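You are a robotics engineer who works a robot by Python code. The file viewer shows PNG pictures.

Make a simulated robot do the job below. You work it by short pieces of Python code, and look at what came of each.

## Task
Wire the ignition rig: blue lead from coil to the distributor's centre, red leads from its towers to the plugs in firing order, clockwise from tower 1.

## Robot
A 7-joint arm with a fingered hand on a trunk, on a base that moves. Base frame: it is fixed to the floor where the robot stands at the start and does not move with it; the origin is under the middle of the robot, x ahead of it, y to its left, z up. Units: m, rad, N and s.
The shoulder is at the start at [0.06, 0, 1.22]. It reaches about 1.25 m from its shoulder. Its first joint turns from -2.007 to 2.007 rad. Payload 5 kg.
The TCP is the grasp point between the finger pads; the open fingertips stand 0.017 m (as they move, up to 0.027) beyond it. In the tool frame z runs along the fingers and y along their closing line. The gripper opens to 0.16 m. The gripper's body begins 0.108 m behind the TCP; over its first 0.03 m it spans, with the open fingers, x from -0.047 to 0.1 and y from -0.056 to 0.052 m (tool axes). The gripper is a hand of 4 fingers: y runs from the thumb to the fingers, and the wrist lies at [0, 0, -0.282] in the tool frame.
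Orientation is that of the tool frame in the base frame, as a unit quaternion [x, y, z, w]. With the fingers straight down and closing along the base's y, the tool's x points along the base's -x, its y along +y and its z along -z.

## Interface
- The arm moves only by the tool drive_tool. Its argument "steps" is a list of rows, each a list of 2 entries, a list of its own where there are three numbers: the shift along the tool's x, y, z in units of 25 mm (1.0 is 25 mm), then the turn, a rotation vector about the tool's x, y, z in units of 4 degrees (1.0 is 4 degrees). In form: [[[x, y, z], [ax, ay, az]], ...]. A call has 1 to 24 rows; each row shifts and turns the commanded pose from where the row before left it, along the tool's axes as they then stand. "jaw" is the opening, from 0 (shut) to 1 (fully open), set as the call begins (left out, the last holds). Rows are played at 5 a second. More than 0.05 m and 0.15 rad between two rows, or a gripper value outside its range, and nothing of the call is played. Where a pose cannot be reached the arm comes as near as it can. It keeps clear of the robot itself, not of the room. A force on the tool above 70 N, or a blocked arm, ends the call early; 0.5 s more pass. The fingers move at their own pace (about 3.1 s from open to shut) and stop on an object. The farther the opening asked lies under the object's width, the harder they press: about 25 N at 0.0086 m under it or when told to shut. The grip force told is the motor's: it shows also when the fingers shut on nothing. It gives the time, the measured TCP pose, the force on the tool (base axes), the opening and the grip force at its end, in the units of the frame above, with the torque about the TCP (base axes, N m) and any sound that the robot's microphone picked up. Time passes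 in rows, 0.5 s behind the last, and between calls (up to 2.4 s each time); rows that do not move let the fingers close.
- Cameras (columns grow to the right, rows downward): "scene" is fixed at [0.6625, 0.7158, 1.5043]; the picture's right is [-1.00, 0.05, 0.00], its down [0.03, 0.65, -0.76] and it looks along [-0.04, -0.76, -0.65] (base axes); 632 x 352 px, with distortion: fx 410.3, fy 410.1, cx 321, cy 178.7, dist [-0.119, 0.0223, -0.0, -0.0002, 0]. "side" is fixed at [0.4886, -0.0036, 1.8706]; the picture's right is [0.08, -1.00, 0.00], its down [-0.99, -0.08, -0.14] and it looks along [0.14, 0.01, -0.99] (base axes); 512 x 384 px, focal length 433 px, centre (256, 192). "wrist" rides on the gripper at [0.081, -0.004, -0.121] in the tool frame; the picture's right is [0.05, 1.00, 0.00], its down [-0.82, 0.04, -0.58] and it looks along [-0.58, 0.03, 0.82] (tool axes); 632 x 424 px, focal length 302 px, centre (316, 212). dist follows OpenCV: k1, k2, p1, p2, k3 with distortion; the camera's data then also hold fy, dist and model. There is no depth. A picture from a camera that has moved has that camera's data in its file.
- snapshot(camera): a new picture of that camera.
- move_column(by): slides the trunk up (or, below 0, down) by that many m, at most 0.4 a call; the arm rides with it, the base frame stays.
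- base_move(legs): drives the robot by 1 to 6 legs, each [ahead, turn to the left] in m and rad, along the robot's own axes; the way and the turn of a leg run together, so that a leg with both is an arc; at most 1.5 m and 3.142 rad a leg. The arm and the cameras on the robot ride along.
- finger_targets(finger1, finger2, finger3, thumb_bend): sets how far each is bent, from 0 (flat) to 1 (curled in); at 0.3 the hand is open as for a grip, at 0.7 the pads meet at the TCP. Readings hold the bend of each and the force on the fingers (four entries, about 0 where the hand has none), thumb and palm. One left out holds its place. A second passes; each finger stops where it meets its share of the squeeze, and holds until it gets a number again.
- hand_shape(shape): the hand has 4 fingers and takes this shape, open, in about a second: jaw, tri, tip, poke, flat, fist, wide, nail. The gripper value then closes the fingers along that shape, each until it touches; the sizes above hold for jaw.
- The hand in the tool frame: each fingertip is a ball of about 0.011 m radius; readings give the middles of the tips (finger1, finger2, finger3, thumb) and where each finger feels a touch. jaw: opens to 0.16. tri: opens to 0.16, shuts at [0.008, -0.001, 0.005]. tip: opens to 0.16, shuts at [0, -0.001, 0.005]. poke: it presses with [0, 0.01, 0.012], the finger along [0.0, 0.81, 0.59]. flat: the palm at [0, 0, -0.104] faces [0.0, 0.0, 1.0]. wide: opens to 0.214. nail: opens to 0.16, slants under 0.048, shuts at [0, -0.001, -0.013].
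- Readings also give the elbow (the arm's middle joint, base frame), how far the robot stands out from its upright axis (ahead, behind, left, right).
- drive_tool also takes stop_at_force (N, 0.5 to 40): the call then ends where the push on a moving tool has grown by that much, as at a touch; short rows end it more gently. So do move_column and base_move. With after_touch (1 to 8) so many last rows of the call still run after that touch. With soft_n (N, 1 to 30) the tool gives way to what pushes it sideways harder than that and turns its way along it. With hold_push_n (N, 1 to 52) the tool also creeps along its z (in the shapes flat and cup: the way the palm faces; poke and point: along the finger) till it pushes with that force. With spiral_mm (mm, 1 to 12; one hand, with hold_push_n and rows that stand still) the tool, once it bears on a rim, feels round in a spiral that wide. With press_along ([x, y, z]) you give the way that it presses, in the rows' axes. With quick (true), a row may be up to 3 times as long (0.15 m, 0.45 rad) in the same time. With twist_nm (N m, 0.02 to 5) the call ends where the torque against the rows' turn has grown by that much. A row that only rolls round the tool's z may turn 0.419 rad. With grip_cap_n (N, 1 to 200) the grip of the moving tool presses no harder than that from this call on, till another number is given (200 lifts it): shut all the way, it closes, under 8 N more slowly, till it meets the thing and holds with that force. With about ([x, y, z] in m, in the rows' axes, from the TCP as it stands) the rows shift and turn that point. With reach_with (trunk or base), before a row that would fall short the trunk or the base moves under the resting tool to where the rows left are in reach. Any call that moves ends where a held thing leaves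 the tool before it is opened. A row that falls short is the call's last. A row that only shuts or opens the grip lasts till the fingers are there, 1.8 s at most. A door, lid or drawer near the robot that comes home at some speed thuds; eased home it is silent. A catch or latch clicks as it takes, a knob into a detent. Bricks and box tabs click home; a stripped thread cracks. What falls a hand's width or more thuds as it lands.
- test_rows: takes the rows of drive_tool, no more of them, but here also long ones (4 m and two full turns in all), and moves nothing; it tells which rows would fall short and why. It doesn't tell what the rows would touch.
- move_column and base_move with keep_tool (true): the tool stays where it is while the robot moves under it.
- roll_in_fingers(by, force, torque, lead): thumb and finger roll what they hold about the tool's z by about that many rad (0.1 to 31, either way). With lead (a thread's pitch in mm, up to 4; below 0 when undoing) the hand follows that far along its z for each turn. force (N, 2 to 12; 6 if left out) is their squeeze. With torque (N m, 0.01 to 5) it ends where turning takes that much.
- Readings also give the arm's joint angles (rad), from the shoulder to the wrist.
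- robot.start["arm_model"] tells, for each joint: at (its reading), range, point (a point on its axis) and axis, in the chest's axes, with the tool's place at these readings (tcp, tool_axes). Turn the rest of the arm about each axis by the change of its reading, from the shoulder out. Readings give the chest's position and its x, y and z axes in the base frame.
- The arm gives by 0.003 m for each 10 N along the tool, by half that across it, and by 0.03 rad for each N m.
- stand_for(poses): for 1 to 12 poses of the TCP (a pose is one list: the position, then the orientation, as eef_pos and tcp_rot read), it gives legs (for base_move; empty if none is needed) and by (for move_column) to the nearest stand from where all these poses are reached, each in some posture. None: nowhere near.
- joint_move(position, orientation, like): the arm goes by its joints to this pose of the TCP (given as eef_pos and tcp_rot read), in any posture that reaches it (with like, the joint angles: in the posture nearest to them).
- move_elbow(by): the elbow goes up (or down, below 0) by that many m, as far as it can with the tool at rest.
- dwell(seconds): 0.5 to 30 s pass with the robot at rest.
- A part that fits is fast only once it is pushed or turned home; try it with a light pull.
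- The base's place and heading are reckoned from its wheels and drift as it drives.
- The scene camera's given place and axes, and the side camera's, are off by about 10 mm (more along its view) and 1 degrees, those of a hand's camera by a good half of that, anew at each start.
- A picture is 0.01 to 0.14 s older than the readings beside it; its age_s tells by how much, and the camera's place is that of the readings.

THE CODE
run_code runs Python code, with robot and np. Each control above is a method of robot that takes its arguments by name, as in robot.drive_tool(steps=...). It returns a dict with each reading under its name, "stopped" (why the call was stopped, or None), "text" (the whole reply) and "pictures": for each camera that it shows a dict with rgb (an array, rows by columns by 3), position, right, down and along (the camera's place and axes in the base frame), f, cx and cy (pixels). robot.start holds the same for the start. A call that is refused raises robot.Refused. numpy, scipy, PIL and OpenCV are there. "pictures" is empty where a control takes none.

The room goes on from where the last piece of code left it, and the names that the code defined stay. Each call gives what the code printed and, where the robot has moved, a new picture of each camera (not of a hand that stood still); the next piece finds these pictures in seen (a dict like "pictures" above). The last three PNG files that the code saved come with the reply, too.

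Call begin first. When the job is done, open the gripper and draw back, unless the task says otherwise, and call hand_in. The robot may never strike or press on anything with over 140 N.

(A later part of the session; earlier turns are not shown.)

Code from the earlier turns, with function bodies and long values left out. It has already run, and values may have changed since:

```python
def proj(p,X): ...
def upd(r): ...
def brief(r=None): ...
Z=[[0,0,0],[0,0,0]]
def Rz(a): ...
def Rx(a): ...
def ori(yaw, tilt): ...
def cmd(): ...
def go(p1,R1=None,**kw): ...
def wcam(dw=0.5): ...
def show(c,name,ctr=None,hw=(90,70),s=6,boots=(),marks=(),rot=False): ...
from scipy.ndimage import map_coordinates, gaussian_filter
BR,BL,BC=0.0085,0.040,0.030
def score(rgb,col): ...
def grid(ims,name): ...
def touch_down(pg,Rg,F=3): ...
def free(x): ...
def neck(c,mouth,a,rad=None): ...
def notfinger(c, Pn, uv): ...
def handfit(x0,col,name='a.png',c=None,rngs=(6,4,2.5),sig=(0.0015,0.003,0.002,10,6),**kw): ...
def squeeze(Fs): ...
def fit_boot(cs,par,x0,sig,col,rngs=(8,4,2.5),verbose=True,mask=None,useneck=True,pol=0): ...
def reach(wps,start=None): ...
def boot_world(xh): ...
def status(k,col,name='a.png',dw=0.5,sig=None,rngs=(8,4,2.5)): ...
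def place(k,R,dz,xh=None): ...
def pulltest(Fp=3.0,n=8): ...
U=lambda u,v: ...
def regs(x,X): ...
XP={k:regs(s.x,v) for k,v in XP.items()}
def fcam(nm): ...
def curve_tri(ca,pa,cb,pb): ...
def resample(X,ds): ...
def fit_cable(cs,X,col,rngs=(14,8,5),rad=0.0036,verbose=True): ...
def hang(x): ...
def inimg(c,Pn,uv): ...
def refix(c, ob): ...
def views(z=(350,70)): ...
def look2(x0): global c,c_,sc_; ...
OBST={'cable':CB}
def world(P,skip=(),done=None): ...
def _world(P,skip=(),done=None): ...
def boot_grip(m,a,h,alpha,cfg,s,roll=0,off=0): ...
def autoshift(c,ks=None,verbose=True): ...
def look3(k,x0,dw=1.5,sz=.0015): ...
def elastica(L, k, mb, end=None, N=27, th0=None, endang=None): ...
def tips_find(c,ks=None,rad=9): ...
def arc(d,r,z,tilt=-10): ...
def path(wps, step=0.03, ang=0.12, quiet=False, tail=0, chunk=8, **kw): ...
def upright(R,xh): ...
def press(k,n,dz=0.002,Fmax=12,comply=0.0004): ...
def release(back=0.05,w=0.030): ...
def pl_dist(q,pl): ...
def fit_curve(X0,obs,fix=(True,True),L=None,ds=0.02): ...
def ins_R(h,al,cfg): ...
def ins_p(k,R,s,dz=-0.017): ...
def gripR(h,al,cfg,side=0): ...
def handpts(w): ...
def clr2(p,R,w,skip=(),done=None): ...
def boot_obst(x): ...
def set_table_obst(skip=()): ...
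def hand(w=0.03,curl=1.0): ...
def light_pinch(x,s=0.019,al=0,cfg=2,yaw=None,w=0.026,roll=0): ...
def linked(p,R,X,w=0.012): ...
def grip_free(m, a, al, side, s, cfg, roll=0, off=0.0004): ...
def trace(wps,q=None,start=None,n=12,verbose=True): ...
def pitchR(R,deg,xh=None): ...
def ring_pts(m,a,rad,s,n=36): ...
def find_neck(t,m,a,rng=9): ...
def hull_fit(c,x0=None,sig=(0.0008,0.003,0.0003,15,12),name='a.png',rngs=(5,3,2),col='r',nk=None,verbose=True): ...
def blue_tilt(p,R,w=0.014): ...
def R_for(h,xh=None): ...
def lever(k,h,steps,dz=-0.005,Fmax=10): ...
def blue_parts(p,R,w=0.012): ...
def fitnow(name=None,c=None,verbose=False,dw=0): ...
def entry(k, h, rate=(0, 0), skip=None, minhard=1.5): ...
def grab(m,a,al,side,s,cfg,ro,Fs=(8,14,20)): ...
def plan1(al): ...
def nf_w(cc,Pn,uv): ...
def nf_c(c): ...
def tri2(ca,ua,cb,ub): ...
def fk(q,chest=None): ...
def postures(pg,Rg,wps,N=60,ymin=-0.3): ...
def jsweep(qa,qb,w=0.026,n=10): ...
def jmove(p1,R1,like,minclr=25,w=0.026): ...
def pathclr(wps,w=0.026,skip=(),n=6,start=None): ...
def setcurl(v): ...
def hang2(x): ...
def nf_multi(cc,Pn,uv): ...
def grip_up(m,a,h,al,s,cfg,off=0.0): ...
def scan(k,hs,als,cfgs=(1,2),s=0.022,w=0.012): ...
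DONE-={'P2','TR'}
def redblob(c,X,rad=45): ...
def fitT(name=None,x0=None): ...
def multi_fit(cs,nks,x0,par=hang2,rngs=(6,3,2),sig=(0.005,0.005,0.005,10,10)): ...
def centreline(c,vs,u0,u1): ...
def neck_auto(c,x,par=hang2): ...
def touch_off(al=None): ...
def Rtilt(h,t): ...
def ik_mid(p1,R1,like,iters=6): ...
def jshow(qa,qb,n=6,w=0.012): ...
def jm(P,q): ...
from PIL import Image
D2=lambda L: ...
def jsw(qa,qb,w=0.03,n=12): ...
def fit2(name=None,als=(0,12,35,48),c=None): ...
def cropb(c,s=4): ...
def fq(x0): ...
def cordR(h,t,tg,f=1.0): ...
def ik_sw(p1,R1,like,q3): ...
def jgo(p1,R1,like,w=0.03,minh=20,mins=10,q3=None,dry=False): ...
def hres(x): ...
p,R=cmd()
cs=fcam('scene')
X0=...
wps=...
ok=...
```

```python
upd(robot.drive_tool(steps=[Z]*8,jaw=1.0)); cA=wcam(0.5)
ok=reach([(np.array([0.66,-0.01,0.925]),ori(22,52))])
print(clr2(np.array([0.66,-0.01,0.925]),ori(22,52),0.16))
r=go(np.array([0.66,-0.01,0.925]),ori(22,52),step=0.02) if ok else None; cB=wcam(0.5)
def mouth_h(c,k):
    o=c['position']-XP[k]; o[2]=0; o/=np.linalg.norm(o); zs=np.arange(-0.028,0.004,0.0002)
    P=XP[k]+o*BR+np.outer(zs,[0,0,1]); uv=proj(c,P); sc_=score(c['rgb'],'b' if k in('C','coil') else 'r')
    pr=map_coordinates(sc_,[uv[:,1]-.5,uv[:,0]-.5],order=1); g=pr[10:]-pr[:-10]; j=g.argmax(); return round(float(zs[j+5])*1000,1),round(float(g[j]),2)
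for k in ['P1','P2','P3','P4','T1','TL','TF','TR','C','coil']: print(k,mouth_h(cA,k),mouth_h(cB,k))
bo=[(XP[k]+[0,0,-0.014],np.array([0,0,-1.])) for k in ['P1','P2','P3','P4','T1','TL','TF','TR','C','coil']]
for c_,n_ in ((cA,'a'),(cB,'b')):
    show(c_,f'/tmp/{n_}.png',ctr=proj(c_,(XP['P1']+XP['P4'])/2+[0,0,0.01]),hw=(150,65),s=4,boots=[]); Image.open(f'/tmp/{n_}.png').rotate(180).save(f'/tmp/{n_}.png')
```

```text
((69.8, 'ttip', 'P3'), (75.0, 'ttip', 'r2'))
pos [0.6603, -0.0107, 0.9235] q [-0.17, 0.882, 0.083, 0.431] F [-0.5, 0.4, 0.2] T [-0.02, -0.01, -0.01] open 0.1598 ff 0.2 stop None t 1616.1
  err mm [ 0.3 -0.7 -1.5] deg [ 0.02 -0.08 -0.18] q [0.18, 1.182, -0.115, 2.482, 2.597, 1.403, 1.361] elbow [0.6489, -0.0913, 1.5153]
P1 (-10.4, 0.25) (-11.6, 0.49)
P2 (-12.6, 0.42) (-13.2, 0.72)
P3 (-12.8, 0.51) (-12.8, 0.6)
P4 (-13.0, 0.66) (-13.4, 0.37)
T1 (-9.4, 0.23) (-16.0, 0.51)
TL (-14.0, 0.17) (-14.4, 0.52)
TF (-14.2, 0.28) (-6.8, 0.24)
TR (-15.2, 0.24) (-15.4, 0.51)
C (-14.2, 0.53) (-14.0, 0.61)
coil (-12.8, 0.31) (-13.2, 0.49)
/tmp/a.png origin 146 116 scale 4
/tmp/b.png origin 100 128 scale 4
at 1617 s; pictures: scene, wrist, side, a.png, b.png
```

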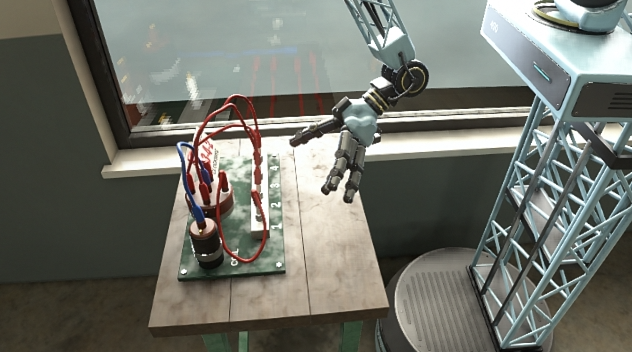

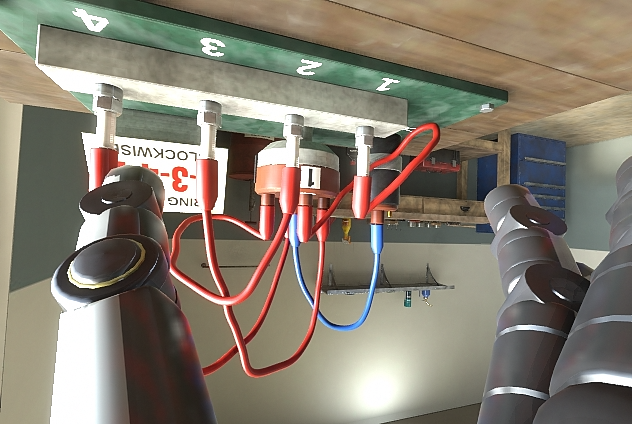

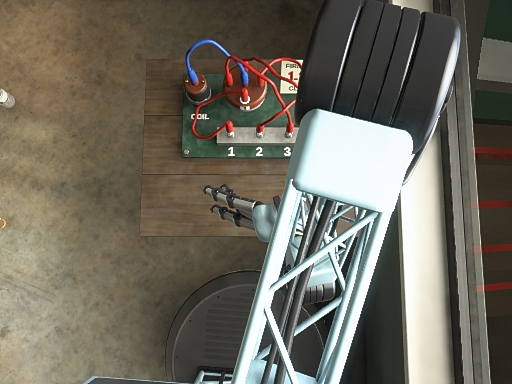

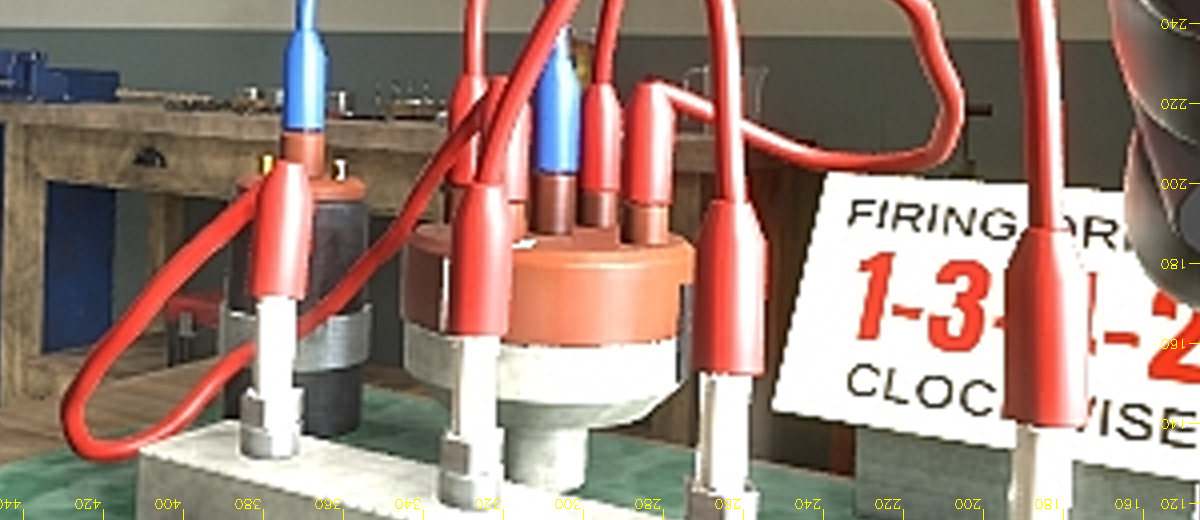

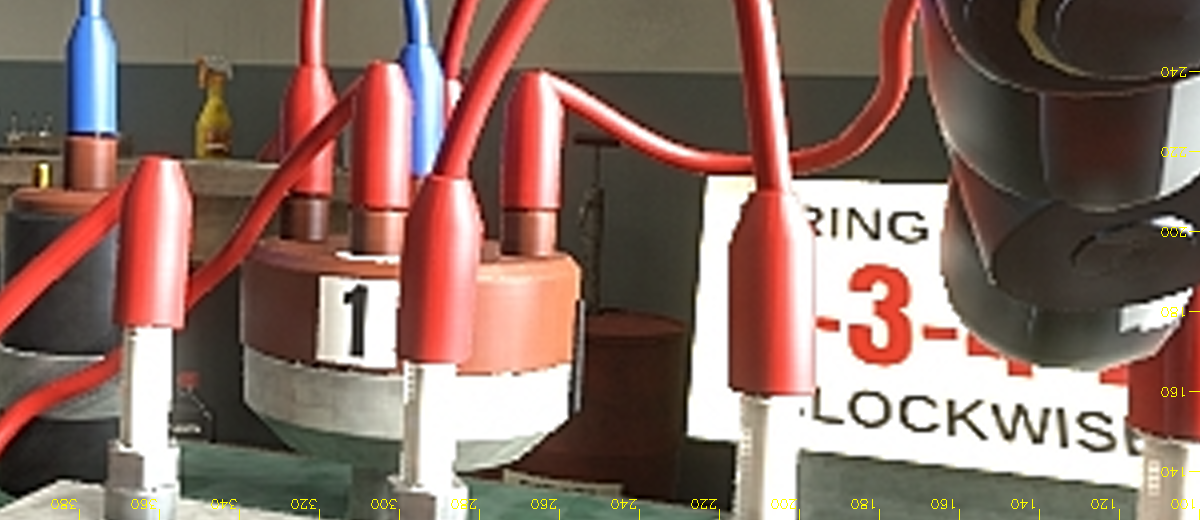

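```python
upd(robot.drive_tool(steps=[Z]*8,jaw=0.10/0.16))
Pv=(np.array([0.715,0.04,0.885]),ori(24,54)); pathclr([Pv],0.10); print(clr2(*Pv,0.10)); trace([Pv])
if reach([Pv]) and clr2(*Pv,0.10)[0][0]>15 and clr2(*Pv,0.10)[1][0]>10:
    go(*Pv,step=0.015,stop_at_force=4); cC=wcam(0.5)
    for k in ['P1','P2','P3']: print(k,mouth_h(cC,k))
    mk_=[]
    for k in ['P1','P2','P3']:
        o=cC['position']-XP[k]; o[2]=0; o/=np.linalg.norm(o); mk_+=[XP[k]+o*BR+[0,0,-0.013],XP[k]+o*0.007+[0,0,-0.039],XP[k]+[0,0,0.027]]
    show(cC,'/tmp/a.png',ctr=proj(cC,(XP['P1']+XP['P2'])/2+[0,0,-0.01]),hw=(85,70),s=7,marks=mk_); Image.open('/tmp/a.png').rotate(180).save('/tmp/a.png')
```

```text
((21.6, 'ttip', 'P2'), (44.3, 'ttip', 'r3'))
((21.6, 'ttip', 'P2'), (44.3, 'ttip', 'r3'))
   [0.72 0.04 0.88] q [ 0.12  1.24 -0.04  2.34  2.67  1.34  1.37] elbow [ 0.66 -0.06  1.49] err 0.1
pos [0.7134, 0.0397, 0.8842] q [-0.183, 0.873, 0.095, 0.442] F [-0.4, -0.5, -0.2] T [0.04, -0.01, -0.01] open 0.1001 ff 0.1 stop None t 1623.8
  err mm [-1.6 -0.3 -0.8] deg [ 0.12  0.32 -0.2 ] q [0.12, 1.244, -0.031, 2.334, 2.676, 1.335, 1.37] elbow [0.6613, -0.0615, 1.488]
P1 (-13.0, 0.58)
P2 (-14.4, 0.79)
P3 (-14.0, 0.42)
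/tmp/a.png origin 206 144 scale 7
at 1624 s; pictures: scene, wrist, side, a.png
```

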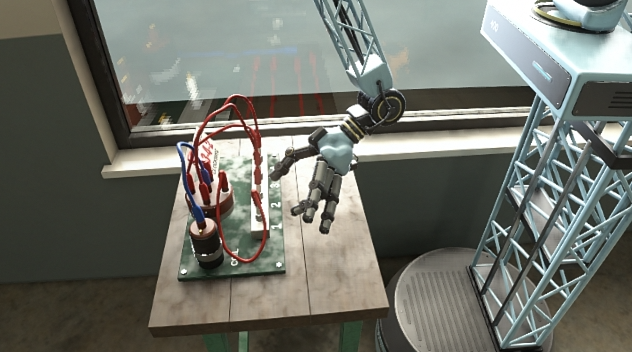

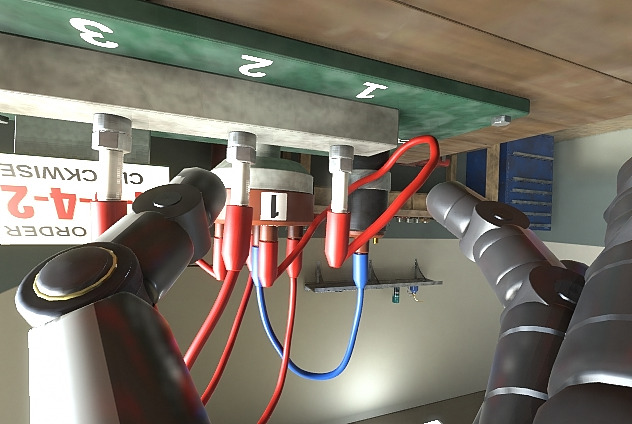

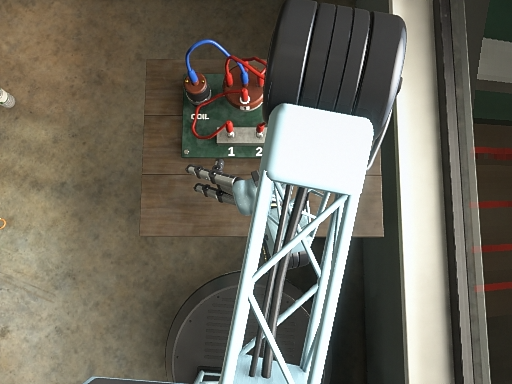

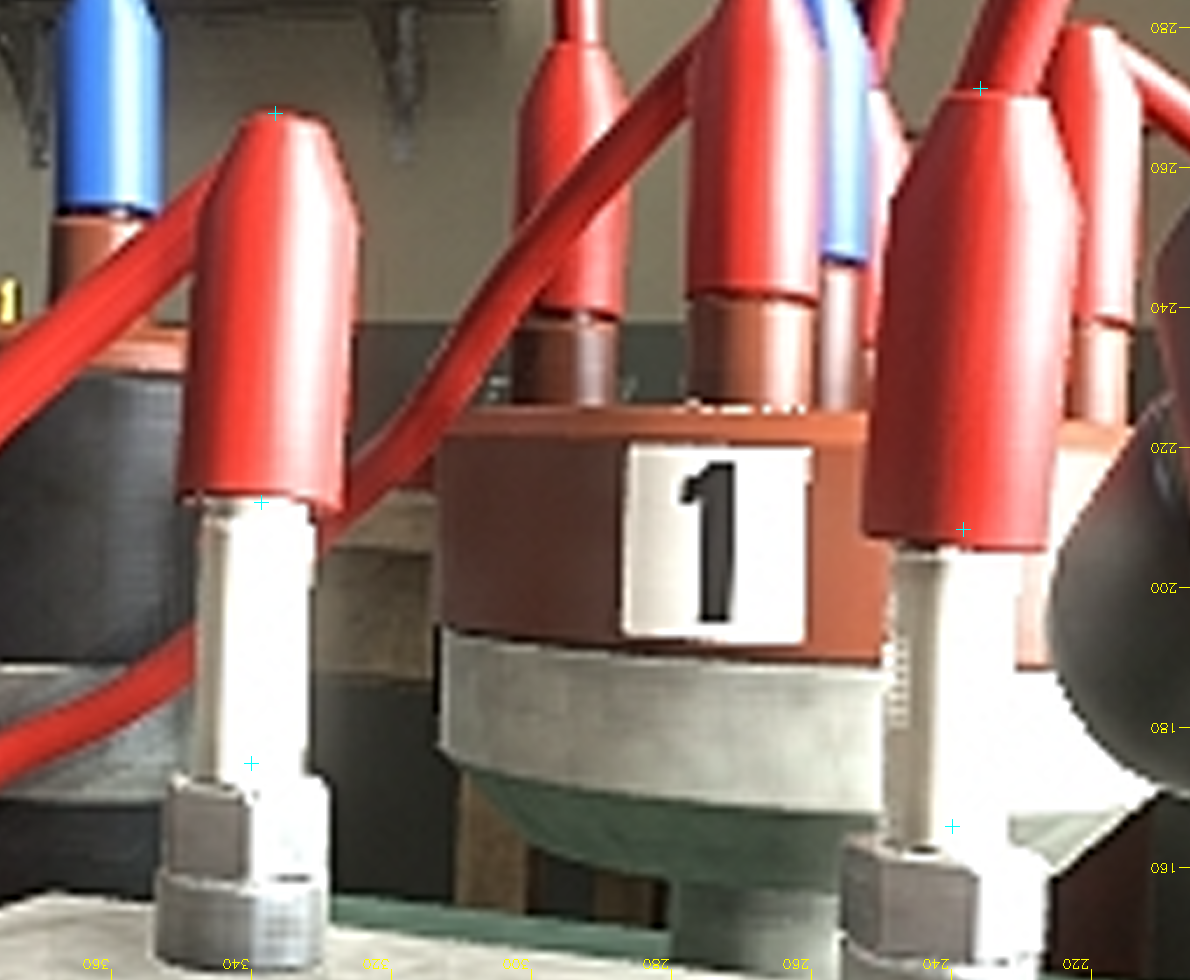

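```python
wps=[(np.array([0.64,-0.02,0.93]),ori(26,52)),(np.array([0.60,-0.14,0.99]),ori(42,38)),(np.array([0.54,-0.25,1.04]),ori(50,15))]
pathclr(wps,0.10); trace(wps)
if reach(wps):
    r=path(wps,step=0.025,ang=0.1)
    r=upd(robot.drive_tool(steps=[Z]*6,jaw=1.0)); r=upd(robot.dwell(seconds=5)); brief(); print(r['stands out'],[l for l in r['text'].split('\n') if 'heard' in l])
    cs=fcam('scene'); cd=fcam('side')
    show(cs,'/tmp/b.png',ctr=(230,185),hw=(75,100),s=5)
    show(cd,'/tmp/c.png',ctr=(262,98),hw=(90,68),s=6)
    st=robot.start['pictures']; 
    if 'side' in st:
        A_=st['side']['rgb'][20:250,130:400]; B_=cd['rgb'][20:250,130:400]; Image.fromarray(np.concatenate([A_,B_],1)).resize((1350,575),Image.LANCZOS).save('/tmp/a.png')
```

```text
((37.7, 'ttip', 'P2'), (53.6, 'ttip', 'r3'))
    ((99, '', ''), (99, '', ''))
    ((99, '', ''), (99, '', ''))
   [ 0.64 -0.02  0.93] q [ 0.2   1.18 -0.18  2.5   2.47  1.42  1.34] elbow [ 0.65 -0.1   1.52] err 0.1
   [ 0.6  -0.14  0.99] q [ 0.23  0.93 -0.51  2.43  1.85  1.09  1.54] elbow [ 0.59 -0.11  1.64] err 0.1
   [ 0.54 -0.25  1.04] q [ 0.08  0.78 -0.79  2.37  1.41  0.8   1.79] elbow [ 0.55 -0.06  1.7 ] err 0.1
pos [0.5394, -0.2517, 1.0403] q [-0.415, 0.9, 0.054, 0.119] F [0.4, 0.5, 0.6] T [0.0, 0.0, 0.01] open 0.1001 ff 0.0 stop None t 1629.1
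  err mm [-0.6 -1.7  0.3] deg [-0.04 -0.08 -0.5 ] q [0.093, 0.773, -0.775, 2.375, 1.412, 0.787, 1.792] elbow [0.546, -0.0668, 1.7052]
pos [0.5395, -0.2516, 1.0402] q [-0.416, 0.9, 0.055, 0.12] F [0.0, 0.0, 0.3] T [-0.05, -0.02, -0.02] open 0.1595 ff 0.1 stop None t 1636.5
[0.517, 0.31, 0.35, 0.374] []
/tmp/b.png origin 155 85 scale 5
/tmp/c.png origin 172 30 scale 6
at 1637 s; pictures: scene, wrist, side, b.png, c.png, a.png
```

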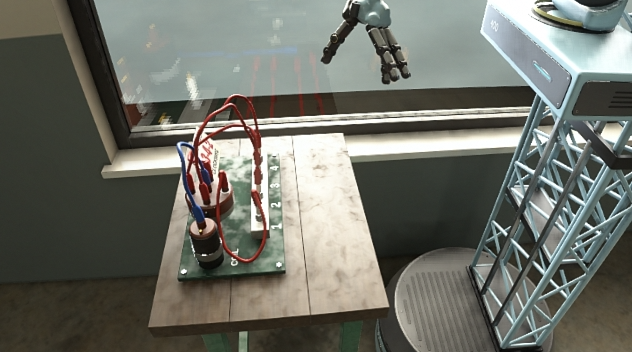

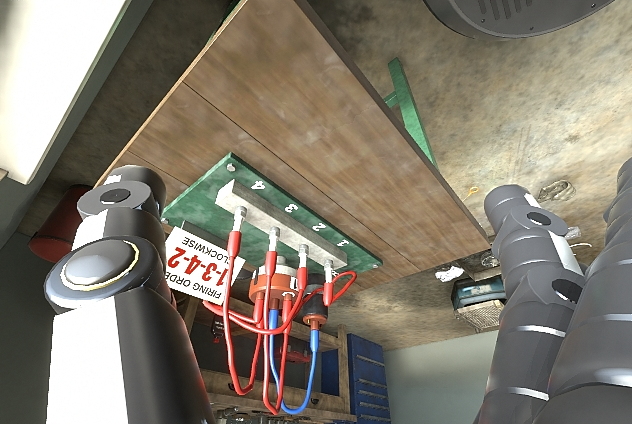

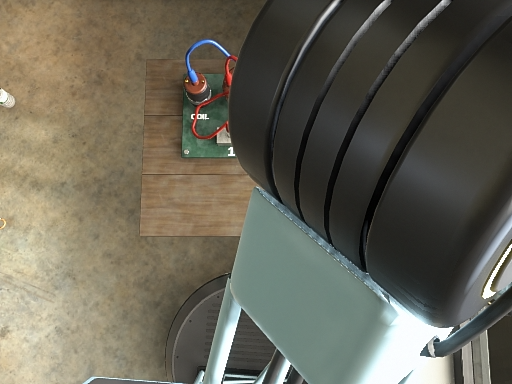

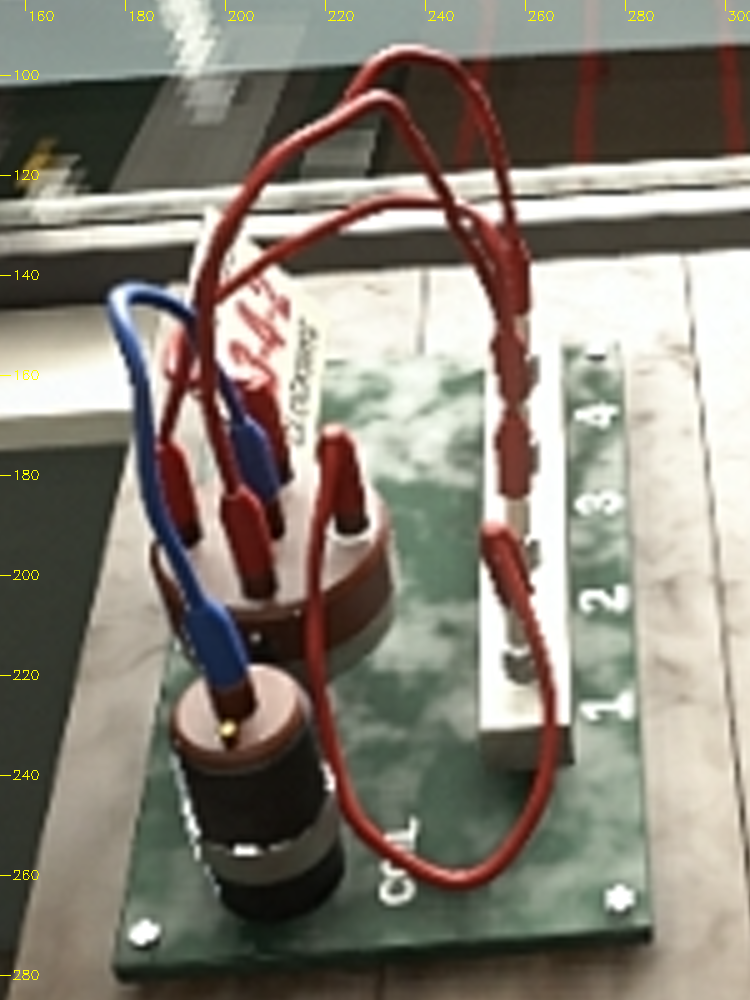

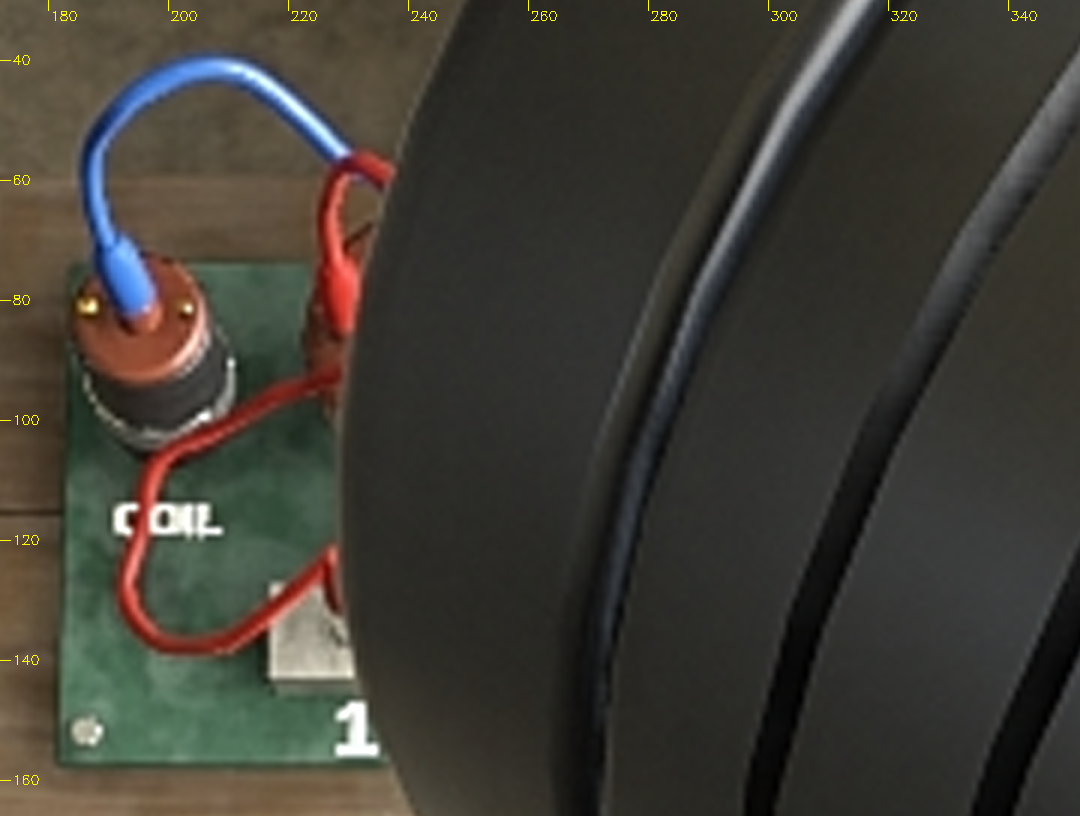

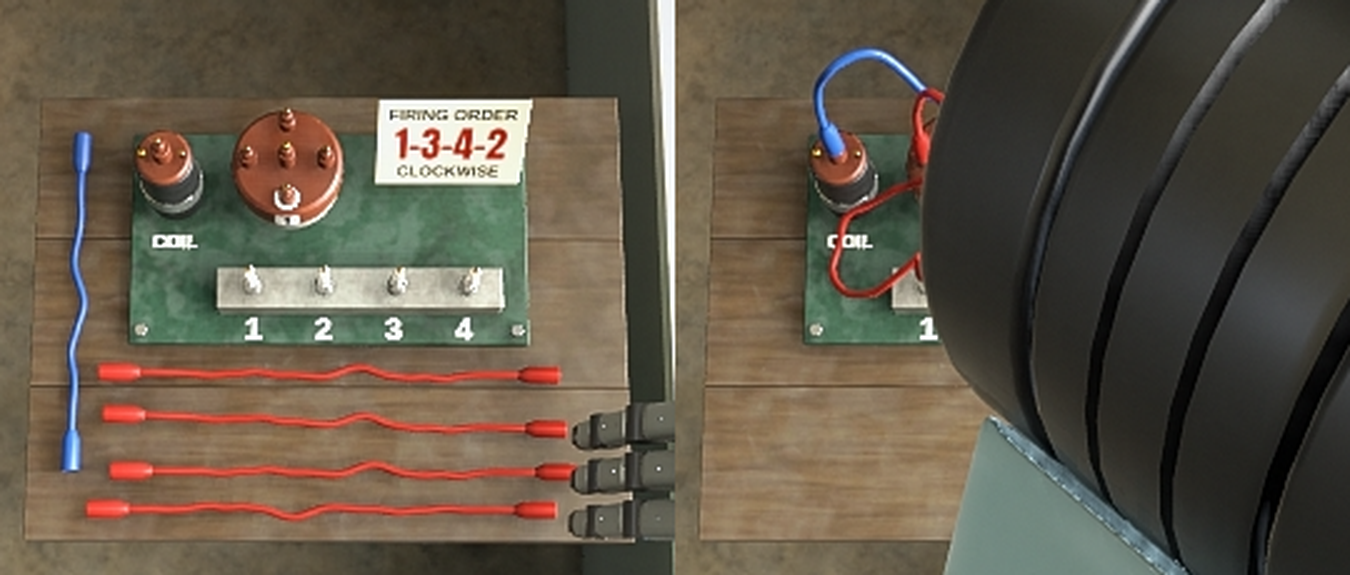

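Request:
hand_in()

```text
Handed in.
```

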